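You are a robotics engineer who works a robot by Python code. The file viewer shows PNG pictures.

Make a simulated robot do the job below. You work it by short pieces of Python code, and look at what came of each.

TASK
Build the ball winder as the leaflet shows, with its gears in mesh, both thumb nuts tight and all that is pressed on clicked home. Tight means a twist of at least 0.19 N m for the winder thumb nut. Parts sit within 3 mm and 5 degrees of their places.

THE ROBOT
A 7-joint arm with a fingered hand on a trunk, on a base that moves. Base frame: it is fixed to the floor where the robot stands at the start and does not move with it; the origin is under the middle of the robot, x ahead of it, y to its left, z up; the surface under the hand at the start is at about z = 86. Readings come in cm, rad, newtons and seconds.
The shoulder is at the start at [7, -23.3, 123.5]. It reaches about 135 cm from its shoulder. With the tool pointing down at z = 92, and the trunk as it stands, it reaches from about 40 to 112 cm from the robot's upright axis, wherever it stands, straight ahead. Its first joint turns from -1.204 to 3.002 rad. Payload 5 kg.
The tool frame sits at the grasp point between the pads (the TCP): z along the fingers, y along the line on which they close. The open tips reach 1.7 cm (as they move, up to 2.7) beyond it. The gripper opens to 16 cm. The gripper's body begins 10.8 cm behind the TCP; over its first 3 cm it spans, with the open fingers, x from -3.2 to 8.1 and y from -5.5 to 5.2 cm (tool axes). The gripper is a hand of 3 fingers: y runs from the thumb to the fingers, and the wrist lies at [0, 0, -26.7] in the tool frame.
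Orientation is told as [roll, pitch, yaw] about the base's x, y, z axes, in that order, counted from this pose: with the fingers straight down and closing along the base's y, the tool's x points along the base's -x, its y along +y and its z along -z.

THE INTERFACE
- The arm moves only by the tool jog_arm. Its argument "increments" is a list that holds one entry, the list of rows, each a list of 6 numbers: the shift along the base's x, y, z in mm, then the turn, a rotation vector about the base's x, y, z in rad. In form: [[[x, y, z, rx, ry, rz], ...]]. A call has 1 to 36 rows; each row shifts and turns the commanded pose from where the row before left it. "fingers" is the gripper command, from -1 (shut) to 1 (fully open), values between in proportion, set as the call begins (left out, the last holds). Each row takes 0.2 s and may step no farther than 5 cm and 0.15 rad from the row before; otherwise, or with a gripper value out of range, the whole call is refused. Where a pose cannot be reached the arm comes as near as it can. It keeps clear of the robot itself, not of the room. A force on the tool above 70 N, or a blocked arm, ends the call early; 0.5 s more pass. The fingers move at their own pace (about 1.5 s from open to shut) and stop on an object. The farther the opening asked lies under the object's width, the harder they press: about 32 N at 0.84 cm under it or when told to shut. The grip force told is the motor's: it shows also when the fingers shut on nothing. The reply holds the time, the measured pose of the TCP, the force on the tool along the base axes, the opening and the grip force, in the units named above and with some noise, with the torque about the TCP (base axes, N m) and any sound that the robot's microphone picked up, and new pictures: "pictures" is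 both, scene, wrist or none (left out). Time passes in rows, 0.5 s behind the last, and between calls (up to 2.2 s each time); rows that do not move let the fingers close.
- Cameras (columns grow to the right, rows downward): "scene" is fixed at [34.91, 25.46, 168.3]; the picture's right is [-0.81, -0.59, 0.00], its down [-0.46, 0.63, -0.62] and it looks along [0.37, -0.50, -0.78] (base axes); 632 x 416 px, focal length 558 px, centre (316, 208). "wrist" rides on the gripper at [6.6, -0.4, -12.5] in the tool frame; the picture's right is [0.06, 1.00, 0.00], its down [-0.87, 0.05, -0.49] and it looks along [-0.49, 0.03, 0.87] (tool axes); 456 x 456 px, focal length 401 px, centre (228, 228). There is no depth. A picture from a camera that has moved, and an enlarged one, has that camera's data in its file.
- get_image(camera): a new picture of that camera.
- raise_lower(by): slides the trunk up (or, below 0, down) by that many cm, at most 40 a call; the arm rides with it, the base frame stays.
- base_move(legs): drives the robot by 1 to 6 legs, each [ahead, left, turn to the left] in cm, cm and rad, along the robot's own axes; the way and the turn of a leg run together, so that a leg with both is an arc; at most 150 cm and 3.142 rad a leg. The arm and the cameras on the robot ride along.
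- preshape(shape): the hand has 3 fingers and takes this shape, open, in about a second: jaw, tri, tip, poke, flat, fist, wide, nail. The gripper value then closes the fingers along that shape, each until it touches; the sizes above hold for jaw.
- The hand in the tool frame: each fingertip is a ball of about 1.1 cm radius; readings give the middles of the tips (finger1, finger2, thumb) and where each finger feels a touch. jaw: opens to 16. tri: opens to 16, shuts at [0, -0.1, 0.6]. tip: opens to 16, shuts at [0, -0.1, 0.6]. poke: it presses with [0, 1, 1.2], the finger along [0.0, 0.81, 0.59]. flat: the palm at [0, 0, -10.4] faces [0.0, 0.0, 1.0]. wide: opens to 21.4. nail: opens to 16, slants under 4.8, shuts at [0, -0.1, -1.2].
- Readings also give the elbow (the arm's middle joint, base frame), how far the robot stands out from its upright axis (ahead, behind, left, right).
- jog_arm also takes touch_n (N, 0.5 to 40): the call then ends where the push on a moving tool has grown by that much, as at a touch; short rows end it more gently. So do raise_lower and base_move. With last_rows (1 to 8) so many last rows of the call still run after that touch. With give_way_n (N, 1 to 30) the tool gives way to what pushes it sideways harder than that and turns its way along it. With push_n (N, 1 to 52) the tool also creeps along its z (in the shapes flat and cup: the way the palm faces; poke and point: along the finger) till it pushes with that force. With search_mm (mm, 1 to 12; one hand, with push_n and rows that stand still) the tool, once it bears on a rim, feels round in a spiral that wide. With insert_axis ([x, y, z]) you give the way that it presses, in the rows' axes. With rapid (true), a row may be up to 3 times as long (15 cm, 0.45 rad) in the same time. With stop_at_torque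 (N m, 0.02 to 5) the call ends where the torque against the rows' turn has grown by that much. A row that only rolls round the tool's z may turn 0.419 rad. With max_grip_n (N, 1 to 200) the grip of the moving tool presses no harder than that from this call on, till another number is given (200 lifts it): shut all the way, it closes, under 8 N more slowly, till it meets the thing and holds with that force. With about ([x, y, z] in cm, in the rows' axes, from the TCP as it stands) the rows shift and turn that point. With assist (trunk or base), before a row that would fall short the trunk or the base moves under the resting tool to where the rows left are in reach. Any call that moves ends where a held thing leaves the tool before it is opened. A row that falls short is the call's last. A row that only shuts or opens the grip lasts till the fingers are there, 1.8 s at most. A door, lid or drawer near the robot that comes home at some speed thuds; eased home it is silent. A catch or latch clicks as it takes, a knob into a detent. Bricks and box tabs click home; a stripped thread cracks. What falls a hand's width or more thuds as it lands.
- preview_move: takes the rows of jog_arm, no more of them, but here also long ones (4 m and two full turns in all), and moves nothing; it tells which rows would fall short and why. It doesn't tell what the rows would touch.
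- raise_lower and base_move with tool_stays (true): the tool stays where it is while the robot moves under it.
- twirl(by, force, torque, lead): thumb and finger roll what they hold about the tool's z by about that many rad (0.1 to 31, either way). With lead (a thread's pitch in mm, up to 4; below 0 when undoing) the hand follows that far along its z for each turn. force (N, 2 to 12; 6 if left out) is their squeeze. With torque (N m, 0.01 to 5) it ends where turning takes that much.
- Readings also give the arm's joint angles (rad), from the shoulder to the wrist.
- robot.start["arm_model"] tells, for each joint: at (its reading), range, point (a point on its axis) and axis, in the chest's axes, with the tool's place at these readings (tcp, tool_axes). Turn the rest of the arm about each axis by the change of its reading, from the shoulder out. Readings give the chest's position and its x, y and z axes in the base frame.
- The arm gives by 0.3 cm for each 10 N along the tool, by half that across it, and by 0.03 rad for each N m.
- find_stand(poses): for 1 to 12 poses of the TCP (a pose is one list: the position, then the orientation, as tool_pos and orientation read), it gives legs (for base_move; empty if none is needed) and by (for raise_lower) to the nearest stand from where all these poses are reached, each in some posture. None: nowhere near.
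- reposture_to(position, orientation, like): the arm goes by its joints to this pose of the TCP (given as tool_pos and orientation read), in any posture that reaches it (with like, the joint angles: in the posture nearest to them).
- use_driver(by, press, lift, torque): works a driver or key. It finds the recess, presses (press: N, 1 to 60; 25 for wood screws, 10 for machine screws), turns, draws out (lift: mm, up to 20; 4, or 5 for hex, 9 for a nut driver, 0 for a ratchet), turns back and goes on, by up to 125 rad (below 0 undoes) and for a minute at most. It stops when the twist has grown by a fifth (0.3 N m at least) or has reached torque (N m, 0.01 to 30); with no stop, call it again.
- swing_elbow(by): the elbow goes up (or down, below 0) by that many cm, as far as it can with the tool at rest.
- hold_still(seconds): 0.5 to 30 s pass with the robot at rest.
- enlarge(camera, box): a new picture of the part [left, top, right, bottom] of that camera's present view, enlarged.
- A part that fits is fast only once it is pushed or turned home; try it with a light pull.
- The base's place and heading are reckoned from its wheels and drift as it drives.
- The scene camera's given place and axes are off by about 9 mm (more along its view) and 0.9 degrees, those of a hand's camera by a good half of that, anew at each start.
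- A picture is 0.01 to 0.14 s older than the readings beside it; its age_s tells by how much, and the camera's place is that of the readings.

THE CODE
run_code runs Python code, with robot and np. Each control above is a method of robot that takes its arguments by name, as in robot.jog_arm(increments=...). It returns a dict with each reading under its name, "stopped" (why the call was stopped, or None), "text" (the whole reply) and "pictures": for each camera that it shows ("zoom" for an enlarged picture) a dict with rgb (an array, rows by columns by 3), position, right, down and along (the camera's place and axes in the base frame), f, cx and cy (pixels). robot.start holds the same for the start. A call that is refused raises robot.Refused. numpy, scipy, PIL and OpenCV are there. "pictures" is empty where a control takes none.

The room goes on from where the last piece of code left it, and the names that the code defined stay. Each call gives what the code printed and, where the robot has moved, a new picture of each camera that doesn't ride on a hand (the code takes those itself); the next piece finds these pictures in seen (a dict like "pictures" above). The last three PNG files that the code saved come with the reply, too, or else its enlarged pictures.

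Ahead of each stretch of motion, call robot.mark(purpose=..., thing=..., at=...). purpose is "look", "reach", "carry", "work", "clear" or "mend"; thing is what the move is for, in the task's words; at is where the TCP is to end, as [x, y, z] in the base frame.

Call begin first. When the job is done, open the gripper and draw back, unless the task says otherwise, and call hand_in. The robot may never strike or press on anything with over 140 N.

Request:
begin()

```text
The code runs in /workdir/runs/start0.
clock: 0.0
tool_pos: [65.07, -24.21, 114.2]
orientation: [0.002, 0.001, -0.002]
contact_force: [0.0, 0.3, -0.6]
torque: [-0.01, -0.02, 0.01]
finger_gap: 15.99
grasp_force: 0.1
shape: jaw
fingertips: [[1.57, 9.01, 0.62], [-1.55, 9.0, 0.73], [0.01, -9.19, 0.54]]
joint angles: [2.313, 0.757, -1.97, 2.04, -1.461, 0.522, 1.206]
elbow: [39.73, -59.27, 151.7]
trunk travel left (down, up): [-62.5, 31.5]
robot x, y, heading: [-0.16, -0.33, 0.001]
stands out: [71.3, 28.0, 28.0, 69.2]
chest position: [0.55, -0.6, 123.56]
chest axes: [[1.0, 0.0, -0.0038], [0.0, 1.0, 0.0041], [0.0038, -0.0041, 1.0]]
at 0 s; pictures: scene
```

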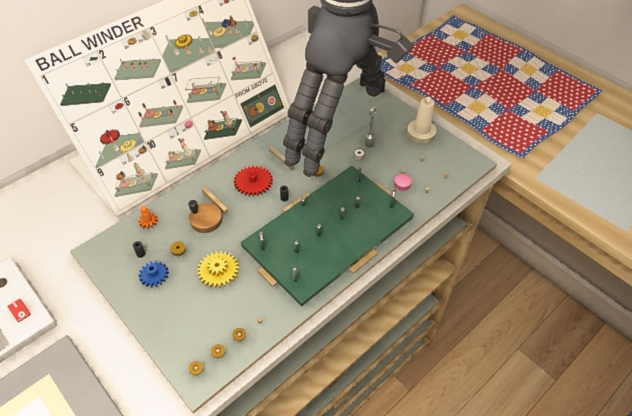

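```python
print(robot.start.keys())
print(robot.start['arm_model'])
from PIL import Image
import os
def save(p,name):
    Image.fromarray(p['rgb']).save(name)
r=robot.enlarge(camera='scene',box=[20,0,300,220]); print(r['text']); z=r['pictures']['zoom']; print(z['rgb'].shape,{k:v for k,v in z.items() if k!='rgb'})
save(z,'leaf.png')
r=robot.get_image(camera='wrist'); w=r['pictures']['wrist']; save(w,'w0.png');print({k:v for k,v in w.items() if k!='rgb'})
```

```text
dict_keys(['stopped', 'text', 'clock', 'tool_pos', 'orientation', 'contact_force', 'torque', 'finger_gap', 'grasp_force', 'shape', 'fingertips', 'joint angles', 'elbow', 'trunk travel left (down, up)', 'robot x, y, heading', 'stands out', 'chest position', 'chest axes', 'pictures', 'arm_model'])
{'at': [2.31308, 0.75695, -1.96978, 2.04081, -1.46102, 0.5222, 1.20532], 'range': [[-1.15192, 2.96706], [-0.40143, 2.56563], [-2.56563, 2.56563], [0.03491, 2.51327], [-1.46608, 1.46608], [-2.00713, 2.00713], [-3.00197, 3.00197]], 'point': [[6.52, -14.01, 0.14], [6.52, -22.81, 0.17], [15.52, -34.34, 8.54], [39.25, -58.73, 28.58], [59.57, -21.38, 26.3], [64.02, -23.12, 18.18], [64.06, -23.16, 12.68]], 'axis': [[0.0, -1.0, 0.0041], [0.6788, -0.0031, -0.7343], [0.5338, -0.6846, 0.4963], [-0.4296, 0.2859, 0.8566], [0.8058, -0.3067, 0.5065], [0.358, 0.9337, -0.0041], [0.0069, -0.0071, -1.0]], 'slides': [False, False, False, False, False, False, False], 'tcp': [64.2, -23.31, -8.49], 'tool_axes': [[-1.0, 0.0006, -0.0069], [0.0007, 1.0, -0.0071], [0.0069, -0.0071, -1.0]]}
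1.89 times; it has an f, cx and cy of its own
(416, 632, 3) {'position': array([ 34.91,  25.46, 168.3 ]), 'right': array([-0.808 , -0.5892,  0.    ]), 'down': array([-0.4614,  0.6327, -0.6219]), 'along': array([ 0.3664, -0.5025, -0.7831]), 'f': 1055.6, 'cx': 597.5, 'cy': 393.3, 'age_s': 0.022}
{'position': array([ 58.38, -24.73, 126.73]), 'right': array([-0.0609,  0.9981,  0.0019]), 'down': array([0.8695, 0.0522, 0.4912]), 'along': array([ 0.4902,  0.0316, -0.8711]), 'f': 400.7, 'cx': 228.0, 'cy': 228.0, 'age_s': 0.028}
at 0 s; pictures: leaf.png, w0.png
```

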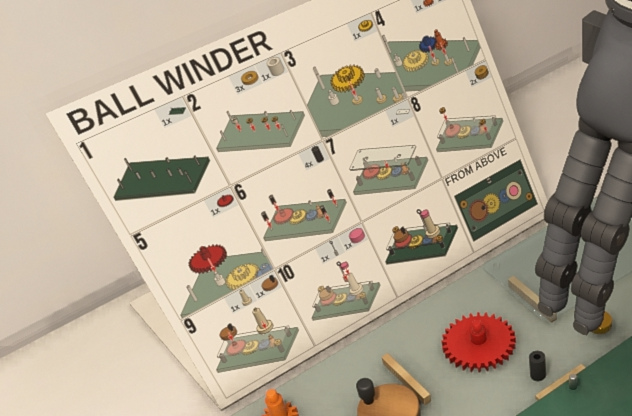

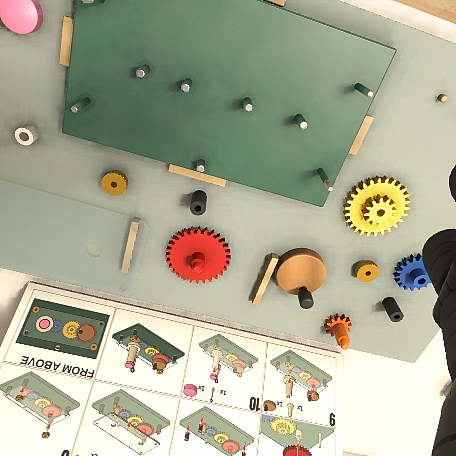

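```python
import cv2
def zoom(cam,box,name=None):
    z=robot.enlarge(camera=cam,box=list(box))['pictures']['zoom']
    if name: save(z,name)
    return z
z=zoom('scene',[35,50,140,119],'a.png')
z=zoom('scene',[100,20,205,89],'b.png')
z=zoom('scene',[170,0,275,69],'c.png')
```

```text
at 0 s; pictures: a.png, b.png, c.png
```

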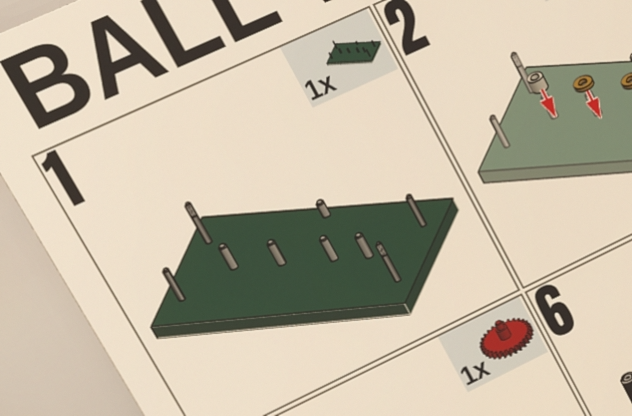

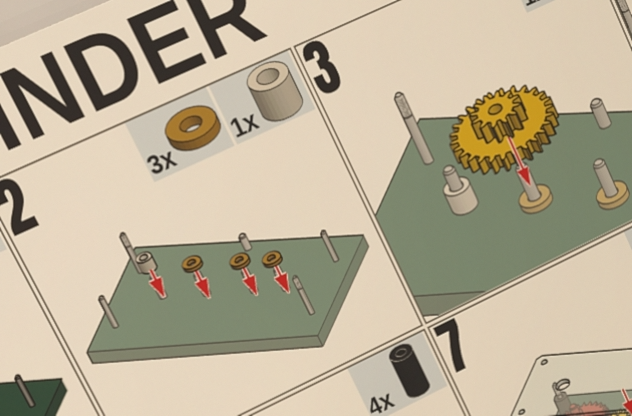

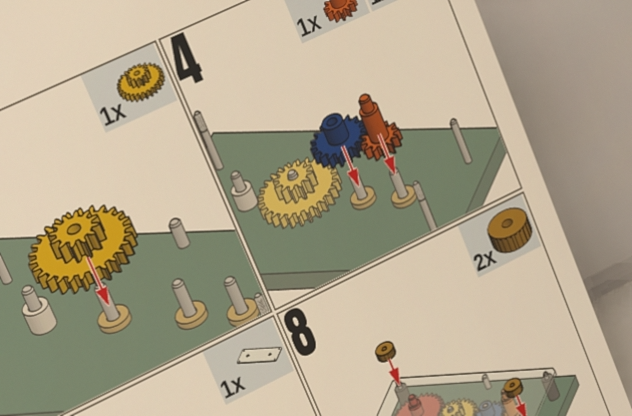

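```python
z=zoom('scene',[65,105,170,174],'a.png')
z=zoom('scene',[125,70,230,139],'b.png')
z=zoom('scene',[190,40,295,109],'c.png')
```

```text
at 0 s; pictures: a.png, b.png, c.png
```

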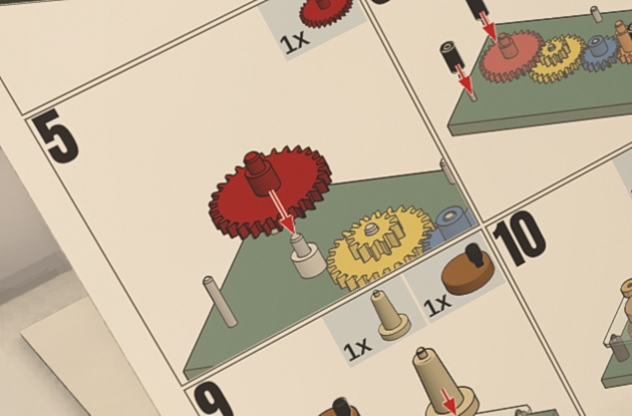

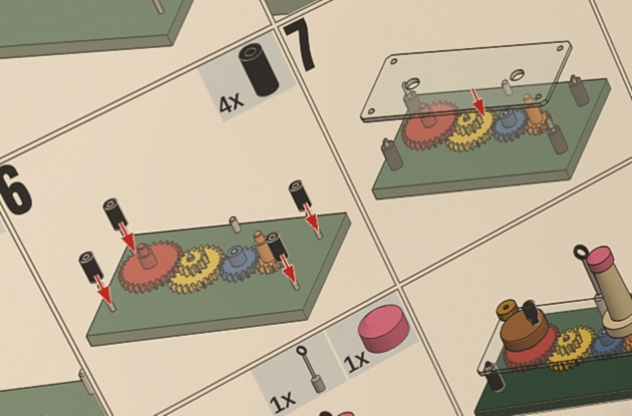

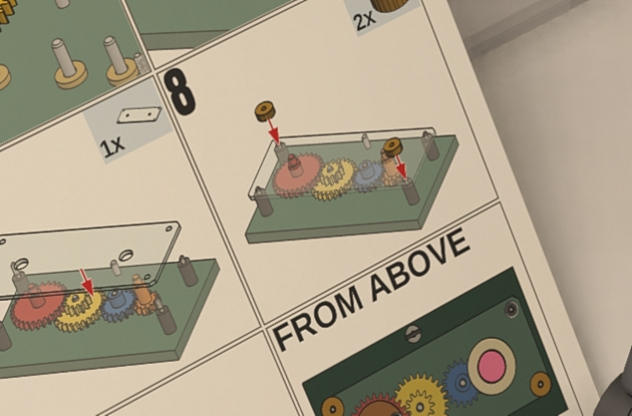

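```python
z=zoom('scene',[85,140,190,209],'a.png')
z=zoom('scene',[145,105,250,174],'b.png')
z=zoom('scene',[195,78,300,147],'c.png')
```

```text
at 0 s; pictures: a.png, b.png, c.png
```

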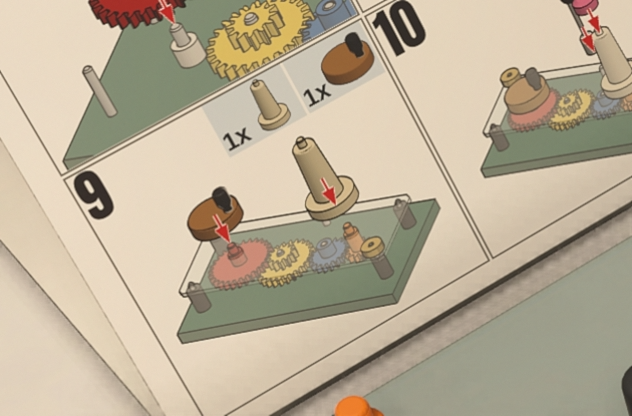

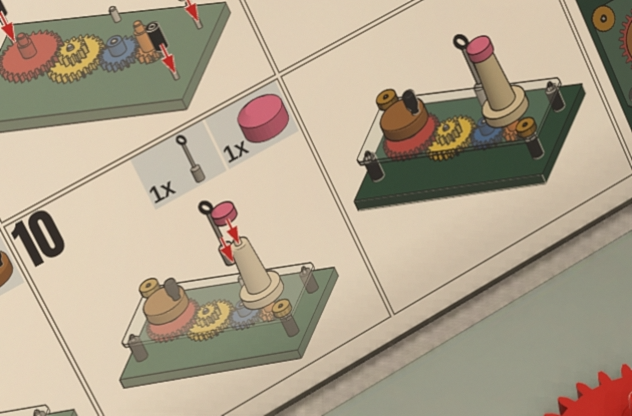

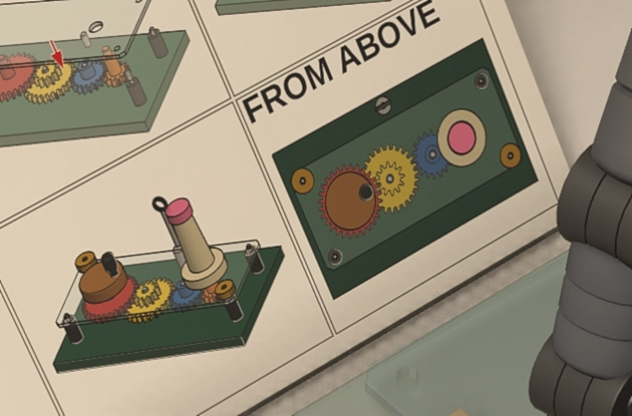

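```python
z=zoom('scene',[120,185,270,295],'a.png')
z=zoom('scene',[230,150,420,310],'b.png')
z=zoom('scene',[330,85,470,205],'c.png')
```

```text
at 0 s; pictures: a.png, b.png, c.png
```

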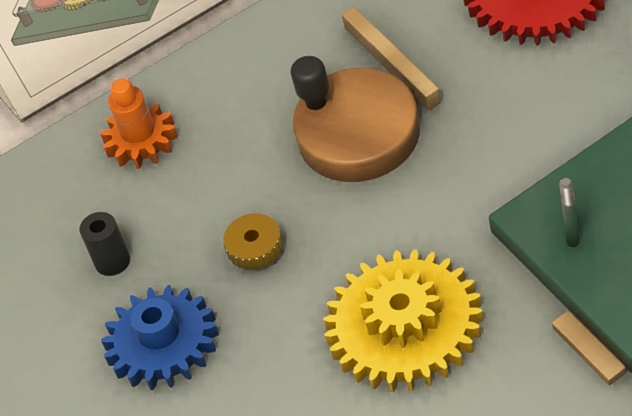

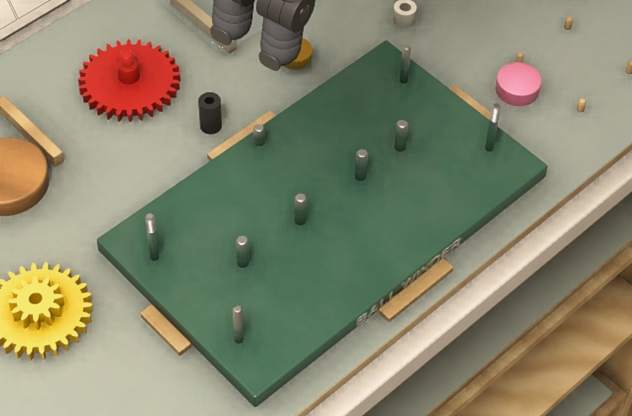

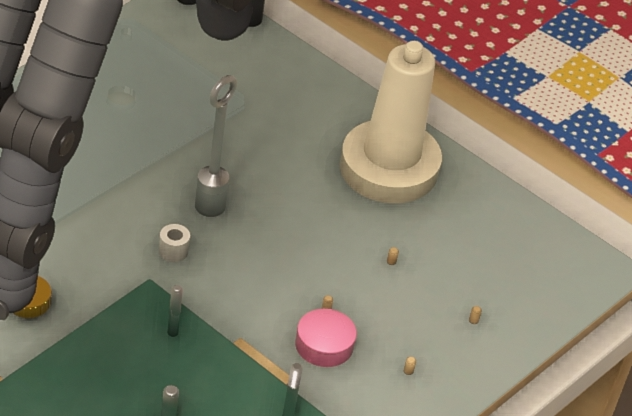

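```python
z=zoom('scene',[175,305,280,385],'a.png')
z=zoom('scene',[240,85,400,205],'b.png')
z=zoom('wrist',[0,100,228,328],'c.png')
```

```text
at 0 s; pictures: a.png, b.png, c.png
```

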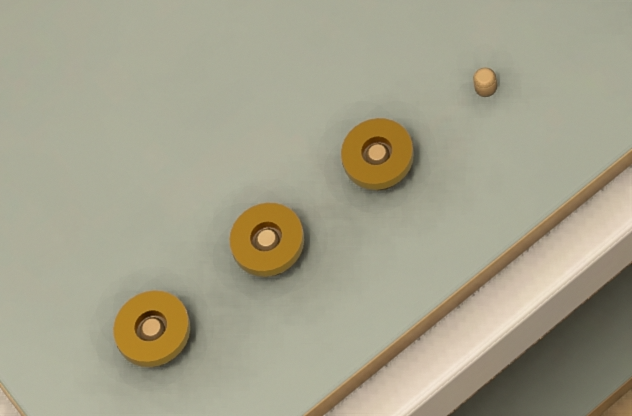

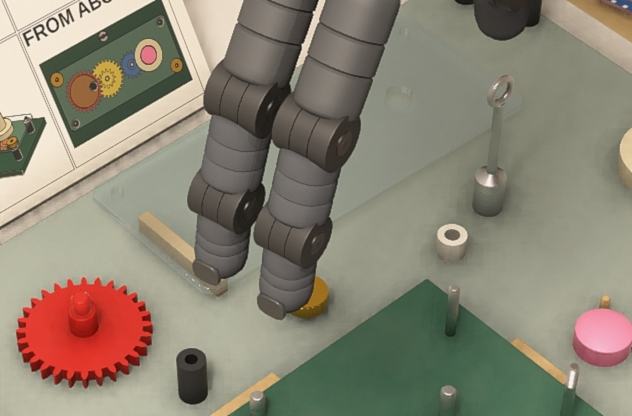

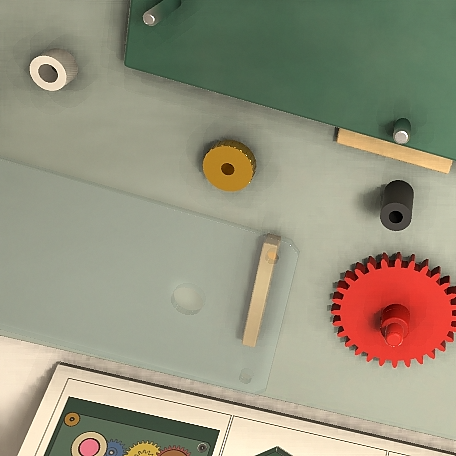

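```python
z=zoom('wrist',[228,150,456,378],'a.png')
z=zoom('scene',[330,40,480,160],'b.png')
z=zoom('wrist',[50,0,400,230],'c.png')
```

```text
at 0 s; pictures: a.png, b.png, c.png
```

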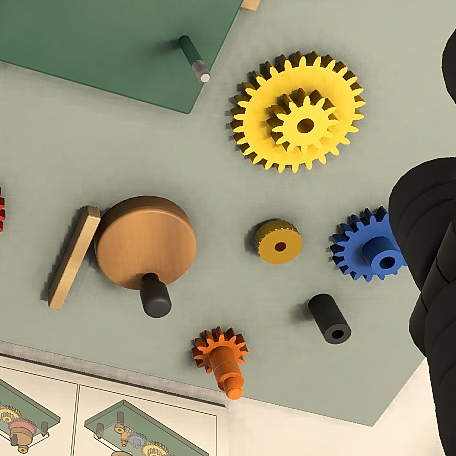

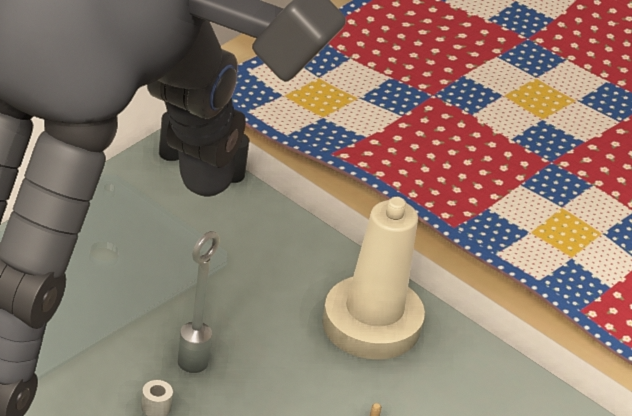

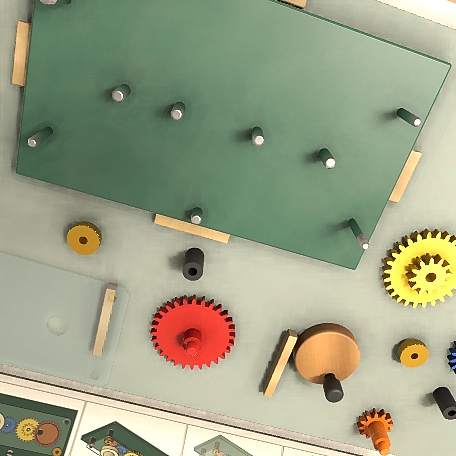

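```python
import time, pickle
from scipy.spatial.transform import Rotation as Rot
from scipy.optimize import least_squares
np.set_printoptions(precision=3,suppress=True,linewidth=160)
for i in range(5):
    r=robot.get_image(camera='wrist'); w=r['pictures']['wrist']
    print(w['position'],np.round(w['along'],4).tolist(),np.round(w['right'],4).tolist(),w['age_s'])
print(r.keys()); print(r['text'])
def ray(p,u,v):
    d=p['along']+p['right']*(u-p['cx'])/p['f']+p['down']*(v-p['cy'])/p['f']
    return d/np.linalg.norm(d)
def onz(p,u,v,z):
    d=ray(p,u,v); return p['position']+d*(z-p['position'][2])/d[2]
def proj(p,X):
    X=np.asarray(X,float)-p['position']
    zc=X@p['along']
    return np.stack([p['cx']+p['f']*(X@p['right'])/zc,p['cy']+p['f']*(X@p['down'])/zc],-1)
def tri(obs):
    A=np.zeros((3,3));b=np.zeros(3)
    for p,u,v in obs:
        d=ray(p,u,v);M=np.eye(3)-np.outer(d,d);A+=M;b+=M@p['position']
    X=np.linalg.solve(A,b)
    return X,[np.linalg.norm(np.cross(X-p['position'],ray(p,u,v))) for p,u,v in obs]
S0=robot.get_image(camera='scene')['pictures']['scene'];W0=w
pairs={'ax1':((296,243),(303,125)),'ax2':((319,226),(249,107)),'ax3':((343,209),(185,87)),'ax4':((358,197),(140,73)),'gpin':((304,199),(200,166)),'postBL':((262,233),(330,188)),'postFL':((295,269),(370,94)),'postBR':((360,169),(74,109)),'cBL':((241,243),(323,207)),'cFL':((302,303),(397,49)),'cBR':((353,166),(63,132)),'spacer':((359,152),(24,135)),'nut2':((178,247),(368,271)),'yel':((217,264),(381,212))}
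for k,(a,b) in pairs.items():
    X,e=tri([(S0,*a),(W0,*b)]);print(k,X,np.array(e))
```

```text
[ 58.38 -24.73 126.73] [0.4902, 0.0316, -0.8711] [-0.0609, 0.9981, 0.0019] 0.028
[ 58.38 -24.73 126.73] [0.4902, 0.0316, -0.8711] [-0.0609, 0.9981, 0.0019] 0.028
[ 58.38 -24.73 126.73] [0.4902, 0.0316, -0.8711] [-0.0609, 0.9981, 0.0019] 0.028
[ 58.38 -24.73 126.73] [0.4902, 0.0316, -0.8711] [-0.0609, 0.9981, 0.0019] 0.028
[ 58.38 -24.73 126.73] [0.4902, 0.0316, -0.8711] [-0.0609, 0.9981, 0.0019] 0.028
dict_keys(['stopped', 'text', 'taken', 'pictures'])
taken
ax1 [ 68.857 -16.829  89.751] [1.007 1.007]
ax2 [ 67.537 -21.937  90.149] [1.126 1.126]
ax3 [ 66.187 -27.571  90.311] [1.22 1.22]
ax4 [ 65.241 -31.174  90.957] [1.344 1.344]
gpin [ 74.273 -26.415  88.053] [1.14 1.14]
postBL [ 74.031 -13.856  91.709] [0.816 0.816]
postFL [ 65.319 -11.842  91.347] [0.88 0.88]
postBR [ 68.677 -37.152  90.837] [1.393 1.393]
cBL [ 78.512 -12.647  86.436] [0.718 0.718]
cFL [61.909 -9.106 87.92 ] [0.867 0.867]
cBR [ 72.081 -40.145  86.741] [1.347 1.347]
spacer [ 72.538 -43.445  87.732] [1.635 1.635]
nut2 [87.126 -5.43  86.165] [0.706 0.706]
yel [78.3   -6.415 87.505] [0.785 0.785]
at 0 s; pictures: none, as the robot has not moved
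```

```python
def hires(cam,k=3):
    p=robot.get_image(camera=cam)['pictures'][cam]
    H,W=p['rgb'].shape[:2]
    out=np.zeros((H*k,W*k,3),np.uint8)
    for i in range(k):
        for j in range(k):
            z=robot.enlarge(camera=cam,box=[W*j/k,H*i/k,W*(j+1)/k,H*(i+1)/k])['pictures']['zoom']
            ox=p['cx']*k-z['cx'];oy=p['cy']*k-z['cy']
            assert abs(ox-W*j)<0.3 and abs(oy-H*i)<0.3 and abs(z['f']/p['f']-k)<0.01,(ox,oy,z['f'],i,j)
            out[H*i:H*(i+1),W*j:W*(j+1)]=z['rgb']
    q=dict(p);q['rgb']=out;q['f']=z['f'];q['cx']=p['cx']*k;q['cy']=p['cy']*k;q['k']=k
    return q
t=time.time()
PIC={}
PIC['w0']=hires('wrist',4);print(time.time()-t)
PIC['s0']=hires('scene',4);print(time.time()-t)
print(PIC['w0']['f'],PIC['s0']['f'])
save(PIC['w0'],'a.png');save(PIC['s0'],'b.png')
```

```text
9.53075647354126
26.85968780517578
1602.7 2232.9
at 0 s; pictures: a.png
```

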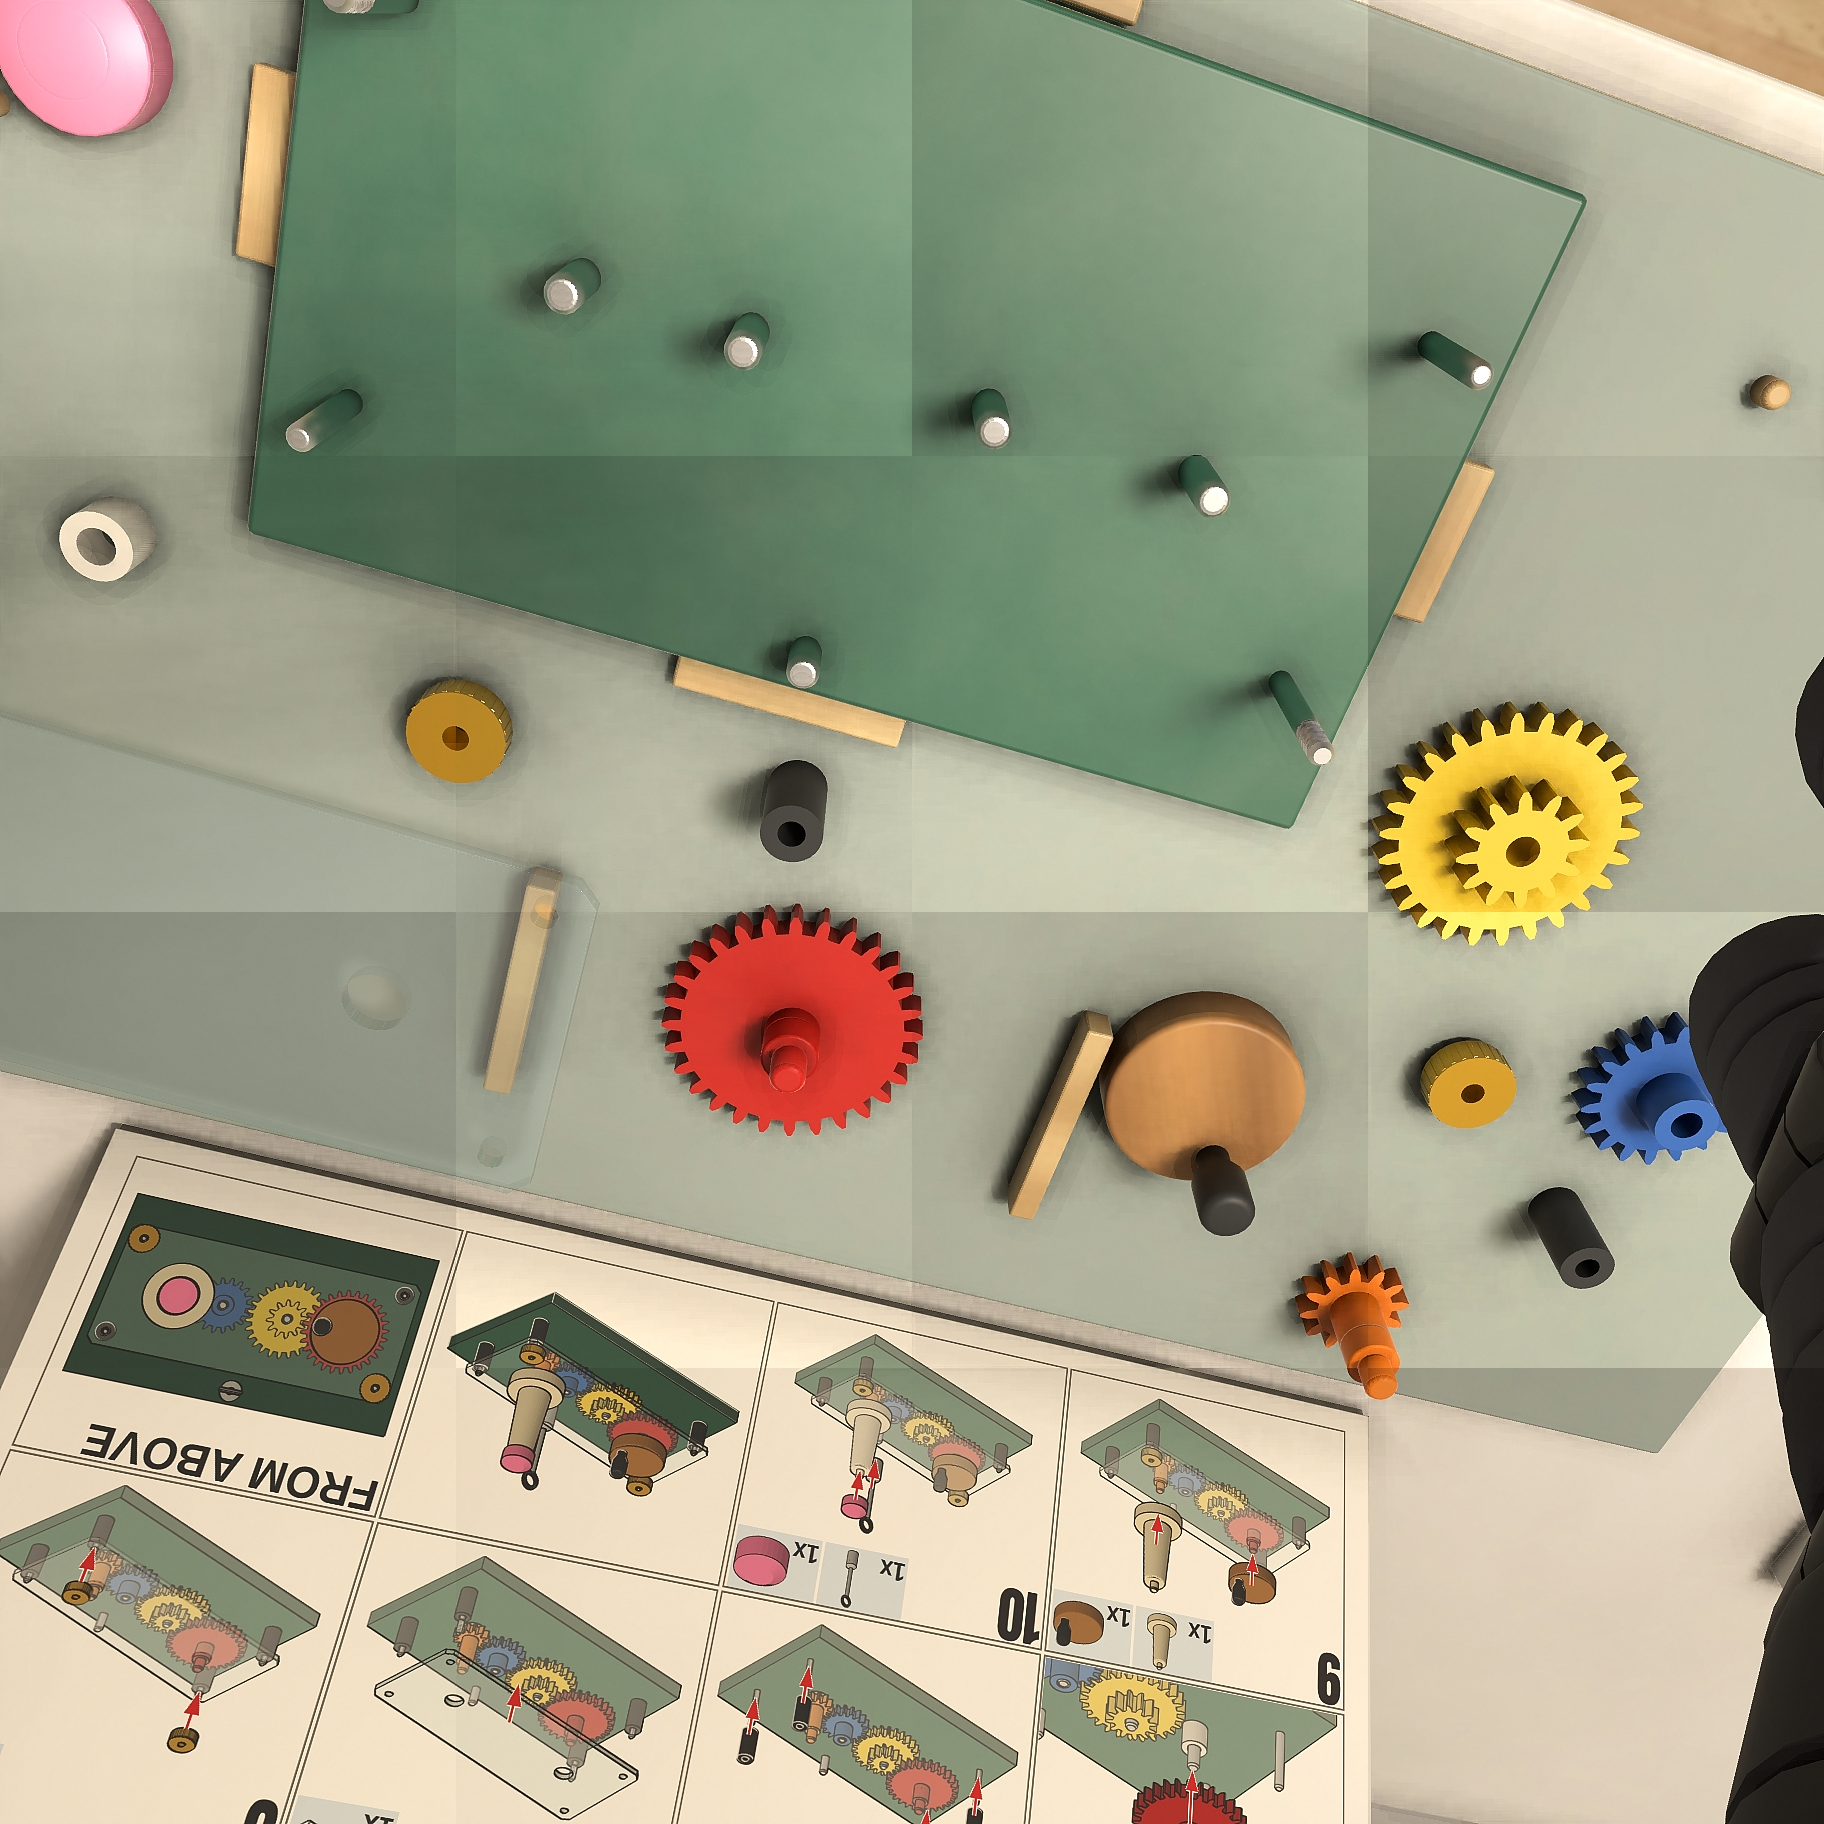

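View /workdir/runs/start0/b.png

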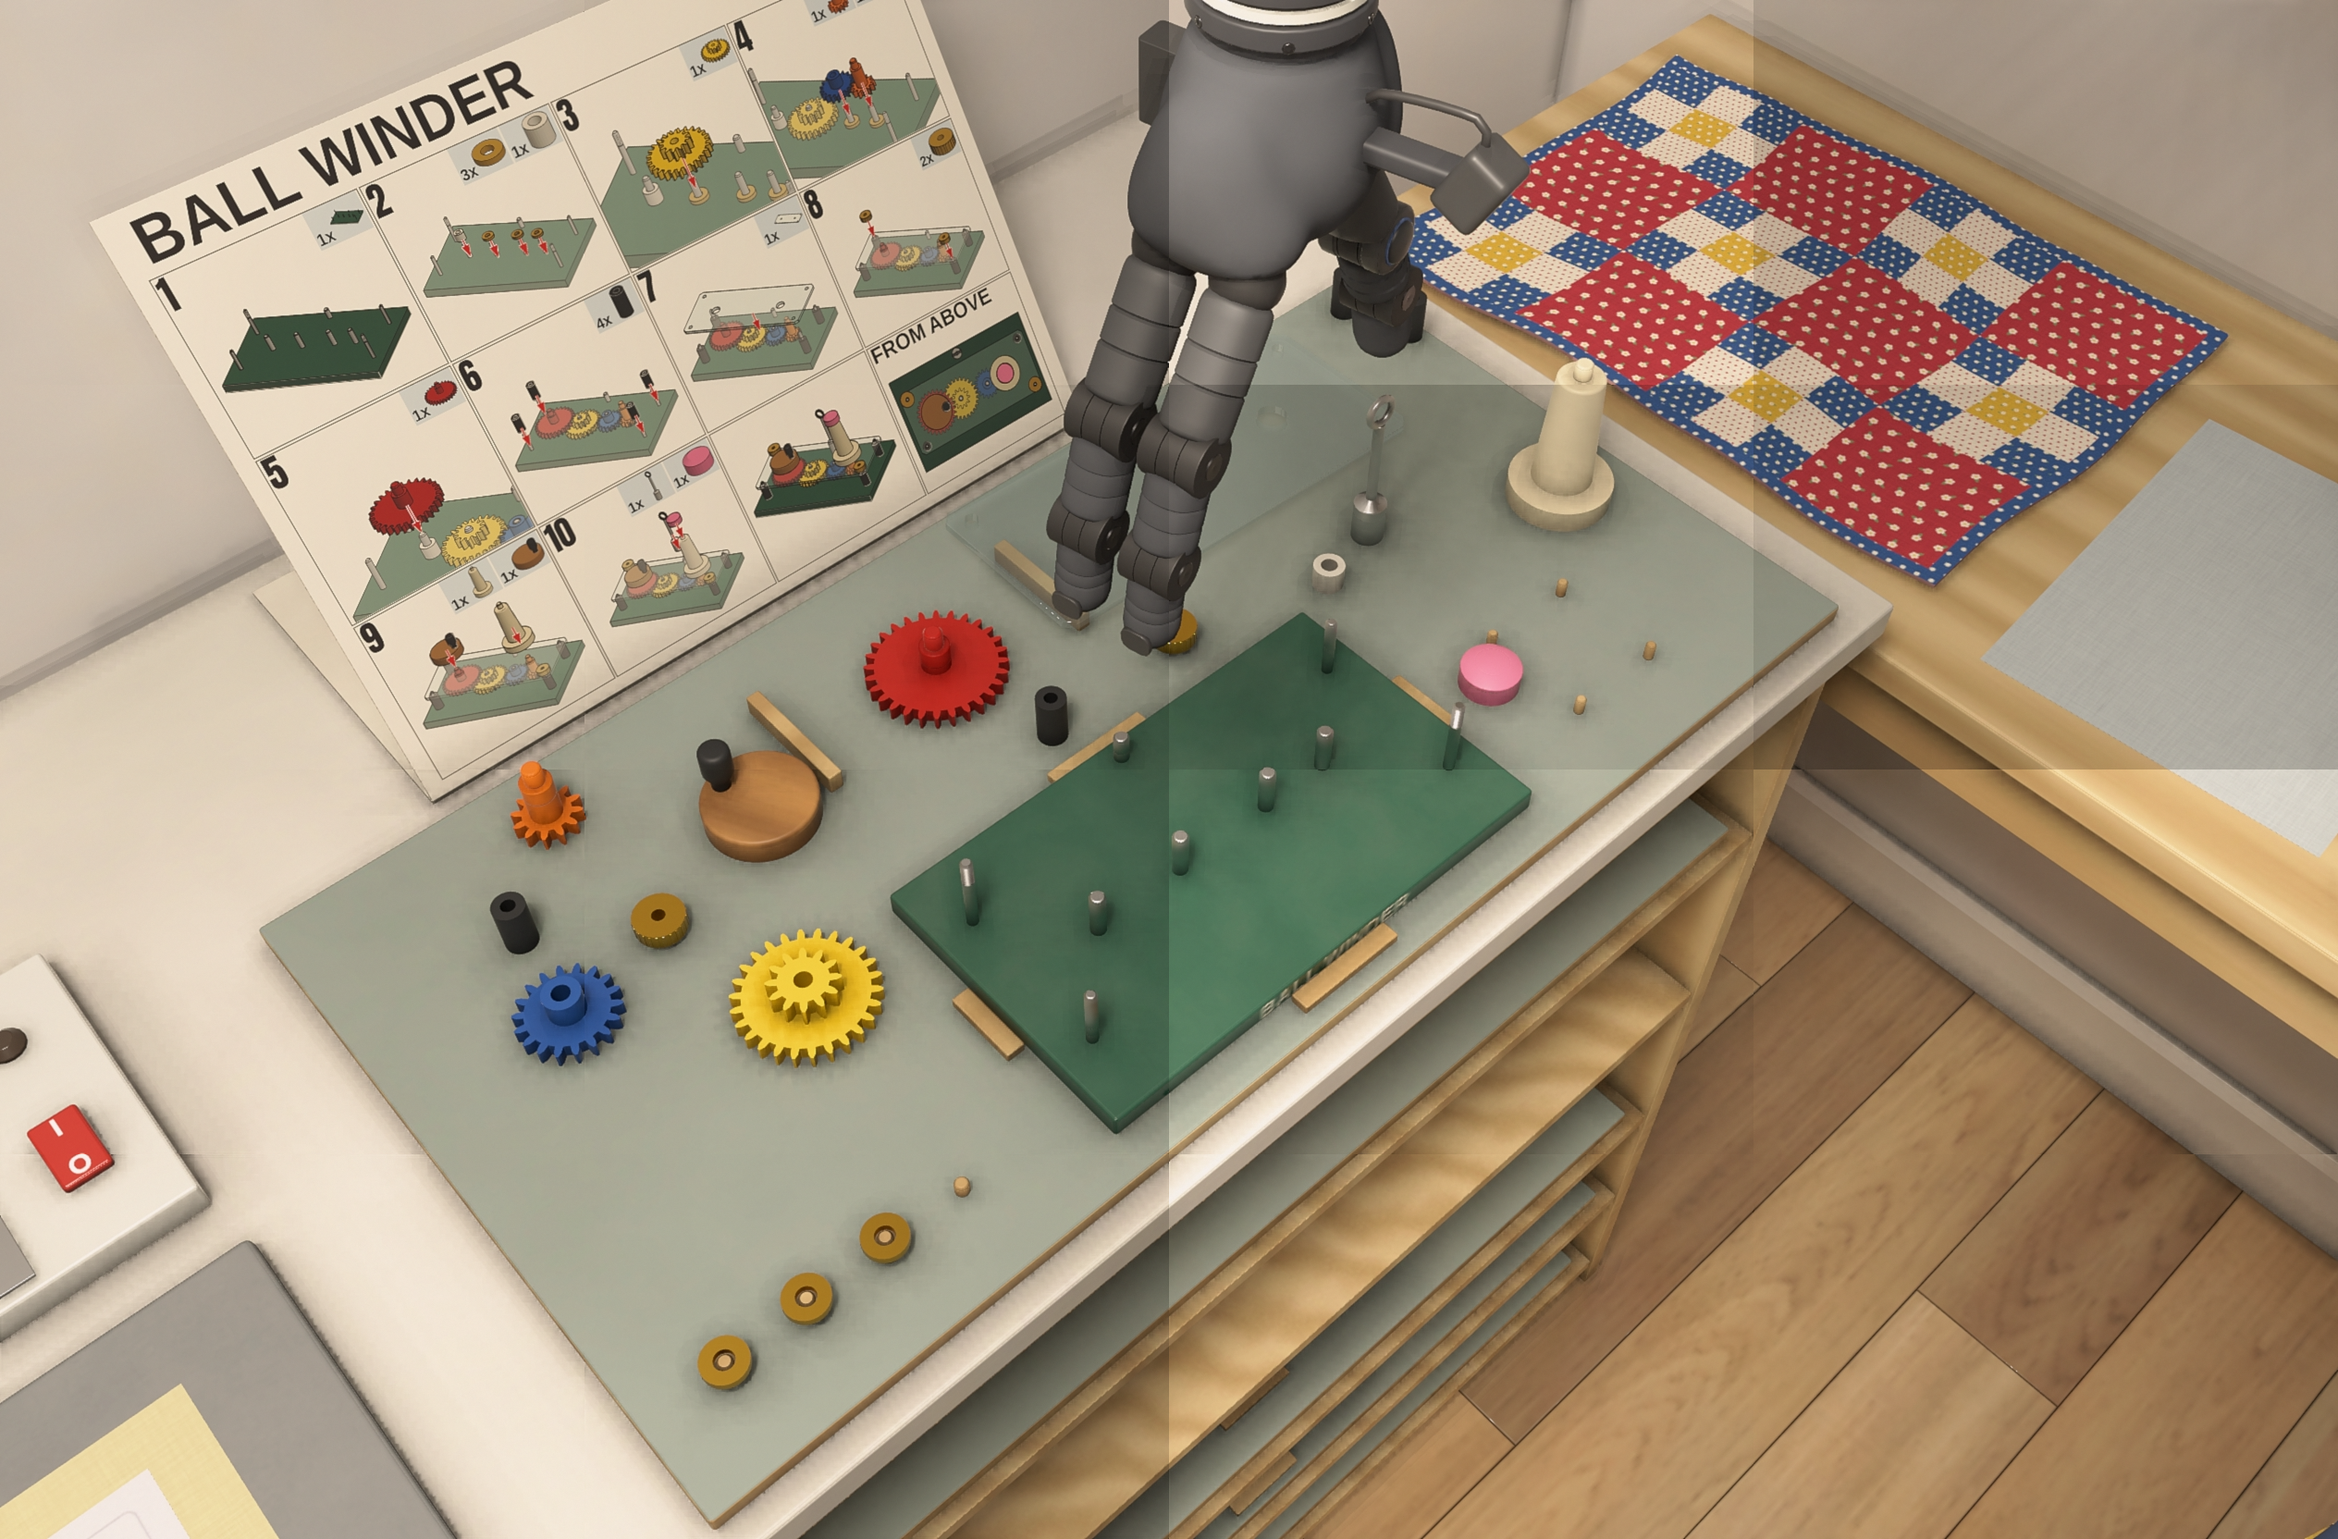

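```python
sc=2528/2380
P0={'ax1':((1117,913),(1213,500)),'ax2':((1201,851),(995,430)),'ax3':((1290,787),(742,351)),'ax4':((1349,745),(562,294)),'gpin':((1141,750),(803,673)),'pBL':((984,879),(1322,755)),'pFL':((1110,1013),(1481,375)),'pBR':((1354,633),(298,438)),'spacer':((1353,575),(96,545)),'nut2':((670,931),(1472,1093)),'yel':((817,997),(1523,851)),'sl1':((1069,710),(791,833)),'sl2':((516,921),(1587,1268)),'blue':((570,1011),(1686,1125)),'matBL':((265,947),(1658,1452)),'peg':((979,1205),(1771,394)),'cFL':((1137,1143),(1584,201)),'cBL':((907,913),(1290,826)),'cBR':((1326,624),(250,530)),'or':((541,782),(1381,1387)),'red':((950,645),(788,1078))}
OBS=[]
for k,(a,b) in P0.items():
    OBS.append((k,'s0',a[0]*sc,a[1]*sc,2.5));OBS.append((k,'w0',b[0],b[1],2.0))
def corr(p,c):
    M=np.stack([p['right'],p['down'],p['along']],1)
    U,_,Vt=np.linalg.svd(M);M=U@Vt
    q=dict(p);q['position']=p['position']+M@c[3:6];M2=M@Rot.from_rotvec(c[:3]).as_matrix()
    q['right'],q['down'],q['along']=M2.T
    return q
CAL={'s':np.zeros(6),'w':np.zeros(6)}
names=list(P0)
def res(x):
    cs=x[:6];cw=x[6:12];X=x[12:].reshape(-1,3)
    C={'s0':corr(PIC['s0'],cs),'w0':corr(PIC['w0'],cw)}
    r=[cs[:3]/0.012,cs[3:]/0.9,cw[:3]/0.007,cw[3:]/0.4]
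    for k,pn,u,v,s in OBS: r.append((proj(C[pn],X[names.index(k)])-[u,v])/s)
    z=lambda n:X[names.index(n),2]
    r.append(np.array([z('ax1')-z('ax4'),z('ax2')-z('ax3'),z('ax1')-z('ax2'),z('cFL')-z('cBL'),z('cBR')-z('cBL'),z('pFL')-z('pBR')])/0.05)
    return np.concatenate(r)
X0=[tri([(PIC[pn],u,v) for kk,pn,u,v,s in OBS if kk==k])[0] for k in names]
s=least_squares(res,np.r_[np.zeros(12),np.ravel(X0)])
print(s.cost,s.x[:12]);CAL['s']=s.x[:6];CAL['w']=s.x[6:12]
for k,X in zip(names,s.x[12:].reshape(-1,3)):print(k,X)
S=corr(PIC['s0'],CAL['s'])
for n,(u,v),z in [('w1',(901,1258),86.8),('w2',(821,1320),86.8),('w3',(738,1385),86.8),('cap',(1517,680),87.3),('spindle',(1589,495),87.3),('guide',(1393,540),86.2),('crank',(775,812),87.7),('sl3',(1366,318),86.2),('sl4',(1437,342),86.2),('matFL',(729,1548),86.2),('matFR',(1870,620),86.2),('leafL',(445,812),86),('leafR',(1085,437),86)]:
    print(n,onz(S,u*sc,v*sc,z))
```

```text
5.210342634583301 [-0.     0.021  0.017  0.343 -0.012 -0.056  0.001  0.004 -0.007  0.032  0.047  0.038]
ax1 [ 67.392 -17.329  91.425]
ax2 [ 66.215 -22.278  91.427]
ax3 [ 64.945 -27.757  91.426]
ax4 [ 64.061 -31.502  91.423]
gpin [ 72.448 -26.264  90.399]
pBL [ 72.437 -14.361  93.429]
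pFL [ 64.194 -12.419  92.411]
pBR [ 67.164 -36.959  92.41 ]
spacer [ 70.984 -43.419  88.739]
nut2 [84.817 -6.394 88.569]
yel [76.575 -7.244 89.236]
sl1 [ 76.851 -26.423  90.218]
sl2 [89.818 -2.186 90.182]
blue [84.891 -0.389 89.48 ]
matBL [100.417   4.406  87.26 ]
peg [64.923 -3.844 87.832]
cFL [61.041 -9.703 88.6  ]
cBL [ 76.552 -13.32   88.606]
cBR [ 70.396 -39.732  88.607]
or [93.692 -7.957 91.547]
red [ 84.168 -26.248  90.578]
w1 [66.486 -0.422 86.8  ]
w2 [67.426  3.592 86.8  ]
w3 [68.343  7.613 86.8  ]
cap [ 60.837 -43.124  87.3  ]
spindle [ 64.208 -57.356  87.3  ]
guide [ 71.788 -49.133  86.2  ]
crank [ 86.047 -14.761  87.7  ]
sl3 [ 82.937 -64.411  86.2  ]
sl4 [ 78.278 -64.955  86.2  ]
matFL [64.434 12.58  86.2  ]
matFR [ 47.813 -58.57   86.2  ]
leafL [100.474  -6.309  86.   ]
leafR [ 90.733 -46.301  86.   ]
at 0 s; pictures: none, as the robot has not moved
```

```python
R0=np.diag([-1.,1.,-1.])
def Rof(o): return Rot.from_euler('xyz',o).as_matrix()@R0
ST={'r':robot.start}
LOG=[]
def cur():
    r=ST['r'];return np.array(r['tool_pos'],float),Rof(r['orientation'])
def show(r):
    keys=['clock','tool_pos','orientation','contact_force','torque','finger_gap','grasp_force','fingertips','joint angles']
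    print(' | '.join(f"{k}:{r.get(k)}" for k in keys))
    known=set(keys)|{'shape','elbow','trunk travel left (down, up)','robot x, y, heading','stands out','chest position','chest axes'}
    ex=[l for l in r['text'].split('\n') if l.split(':')[0] not in known]
    if ex or r['stopped']: print('   >>',r['stopped'],ex)
def upd(r,quiet=False):
    ST['r']=r;LOG.append({k:v for k,v in r.items() if k!='pictures'})
    if not quiet: show(r)
    return r
def mkrows(way,Rt=None,step=3.5,rstep=0.12,p0=None,Rs=None,blend=2.5,rfrac=(0,1),nmin=2):
    """smooth path through waypoints (corners rounded), eased at both ends"""
    p,R=cur()
    if p0 is not None:p=np.array(p0,float)
    if Rs is not None:R=Rs
    pts=[p]+[np.array(w,float) for w in way]
    path=[pts[0]]
    for i in range(1,len(pts)-1):
        a,b,c=pts[i-1],pts[i],pts[i+1]
        d1=min(blend,np.linalg.norm(b-a)/2);d2=min(blend,np.linalg.norm(c-b)/2)
        A=b+(a-b)/max(np.linalg.norm(a-b),1e-9)*d1;C=b+(c-b)/max(np.linalg.norm(c-b),1e-9)*d2
        for t in np.linspace(0,1,12):path.append((1-t)**2*A+2*t*(1-t)*b+t*t*C)
    path.append(pts[-1]);path=np.array(path)
    s=np.r_[0,np.cumsum(np.linalg.norm(np.diff(path,axis=0),axis=1)+1e-9)];L=s[-1]
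    rv=np.zeros(3) if Rt is None else Rot.from_matrix(Rt@R.T).as_rotvec()
    for n in range(nmin,37):
        k=np.arange(n);v=np.minimum(1,np.minimum(k+0.7,n-1-k+0.7)/2.5);u=np.r_[0,np.cumsum(v)]/v.sum()
        w=np.clip((u-rfrac[0])/(rfrac[1]-rfrac[0]),0,1)
        if np.diff(u).max()*L<=step and np.diff(w).max()*np.linalg.norm(rv)<=rstep:break
    P=np.stack([np.interp(u*L,s,path[:,i]) for i in range(3)],1)
    return [list(map(float,np.r_[(P[i+1]-P[i])*10,rv*(w[i+1]-w[i])])) for i in range(n)]
def Ry(deg): return Rof([0,0,np.radians(deg)])
def jog(rows,quiet=False,**kw):
    return upd(robot.jog_arm(increments=[rows],**kw),quiet)
def prev(rows):
    print(robot.preview_move(increments=[rows])['text'])
rows=mkrows([[65.5,0.5,97]],Ry(77))
print(len(rows));prev(rows)
prev(mkrows([[65.5,0.5,97],[65.5,0.5,88],[66.2,-22,96],[64,-31.5,89],[71,-43,95],[80,-64,92]],Ry(77),step=5,rfrac=(0,0.25)))
for n,(u,v),z in [('w1',(901,1258),87.7),('w2',(821,1320),87.7),('w3',(738,1385),87.7)]:
    print(n,onz(S,u*sc,v*sc,z))
```

```text
14
every row is in reach
fingertips at the last pose, as now bent (base frame): [[56.3, 1.1, 96.5], [57.0, 4.0, 96.5], [74.4, -1.5, 96.7]]
every row is in reach
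fingertips at the last pose, as now bent (base frame): [[70.8, -63.3, 91.4], [71.5, -60.4, 91.4], [88.9, -66.0, 91.6]]
w1 [66.135 -0.139 87.7  ]
w2 [67.064  3.831 87.7  ]
w3 [67.971  7.808 87.7  ]
at 0 s; pictures: scene
```

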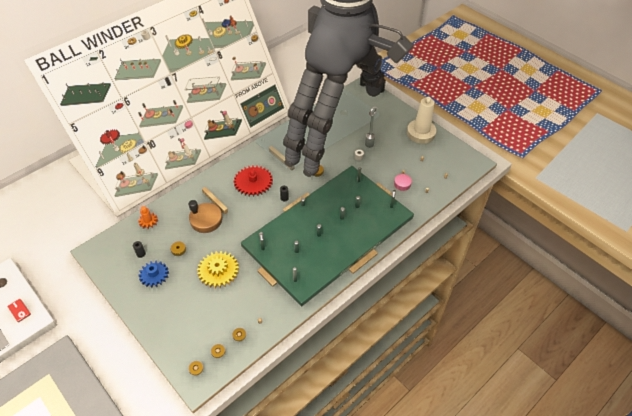

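```python
robot.mark(purpose='reach',thing='first brass washer',at=[66.1,-0.1,88.0])
upd(robot.preshape(shape='nail'))
jog(mkrows([[65.4,-16,108]],Ry(30)),fingers=-0.5)
PIC['w1']=hires('wrist',3);PIC['w1']['r']=LOG[-1];save(PIC['w1'],'a.png')
```

```text
clock:0.9 | tool_pos:[65.08, -24.17, 114.15] | orientation:[0.002, 0.003, -0.002] | contact_force:[-0.7, 0.1, 0.1] | torque:[0.0, 0.0, 0.0] | finger_gap:15.99 | grasp_force:0.1 | fingertips:[[1.57, 9.01, 0.62], [-1.55, 9.0, 0.73], [0.01, -9.19, 0.54]] | joint angles:[2.313, 0.757, -1.969, 2.04, -1.461, 0.522, 1.206]
clock:3.5 | tool_pos:[65.4, -16.04, 108.19] | orientation:[0.002, -0.003, 0.524] | contact_force:[1.0, -0.4, 0.5] | torque:[0.0, 0.04, 0.02] | finger_gap:3.93 | grasp_force:0.0 | fingertips:[[1.49, 2.96, -1.25], [-1.4, 3.04, -1.19], [0.04, -3.41, -1.29]] | joint angles:[2.327, 0.597, -2.11, 2.079, -1.204, 0.489, 0.885]
   >> None ["joints allow a turn about the tool's z of: [2.094, -3.84]"]
at 4 s; pictures: scene, a.png
```

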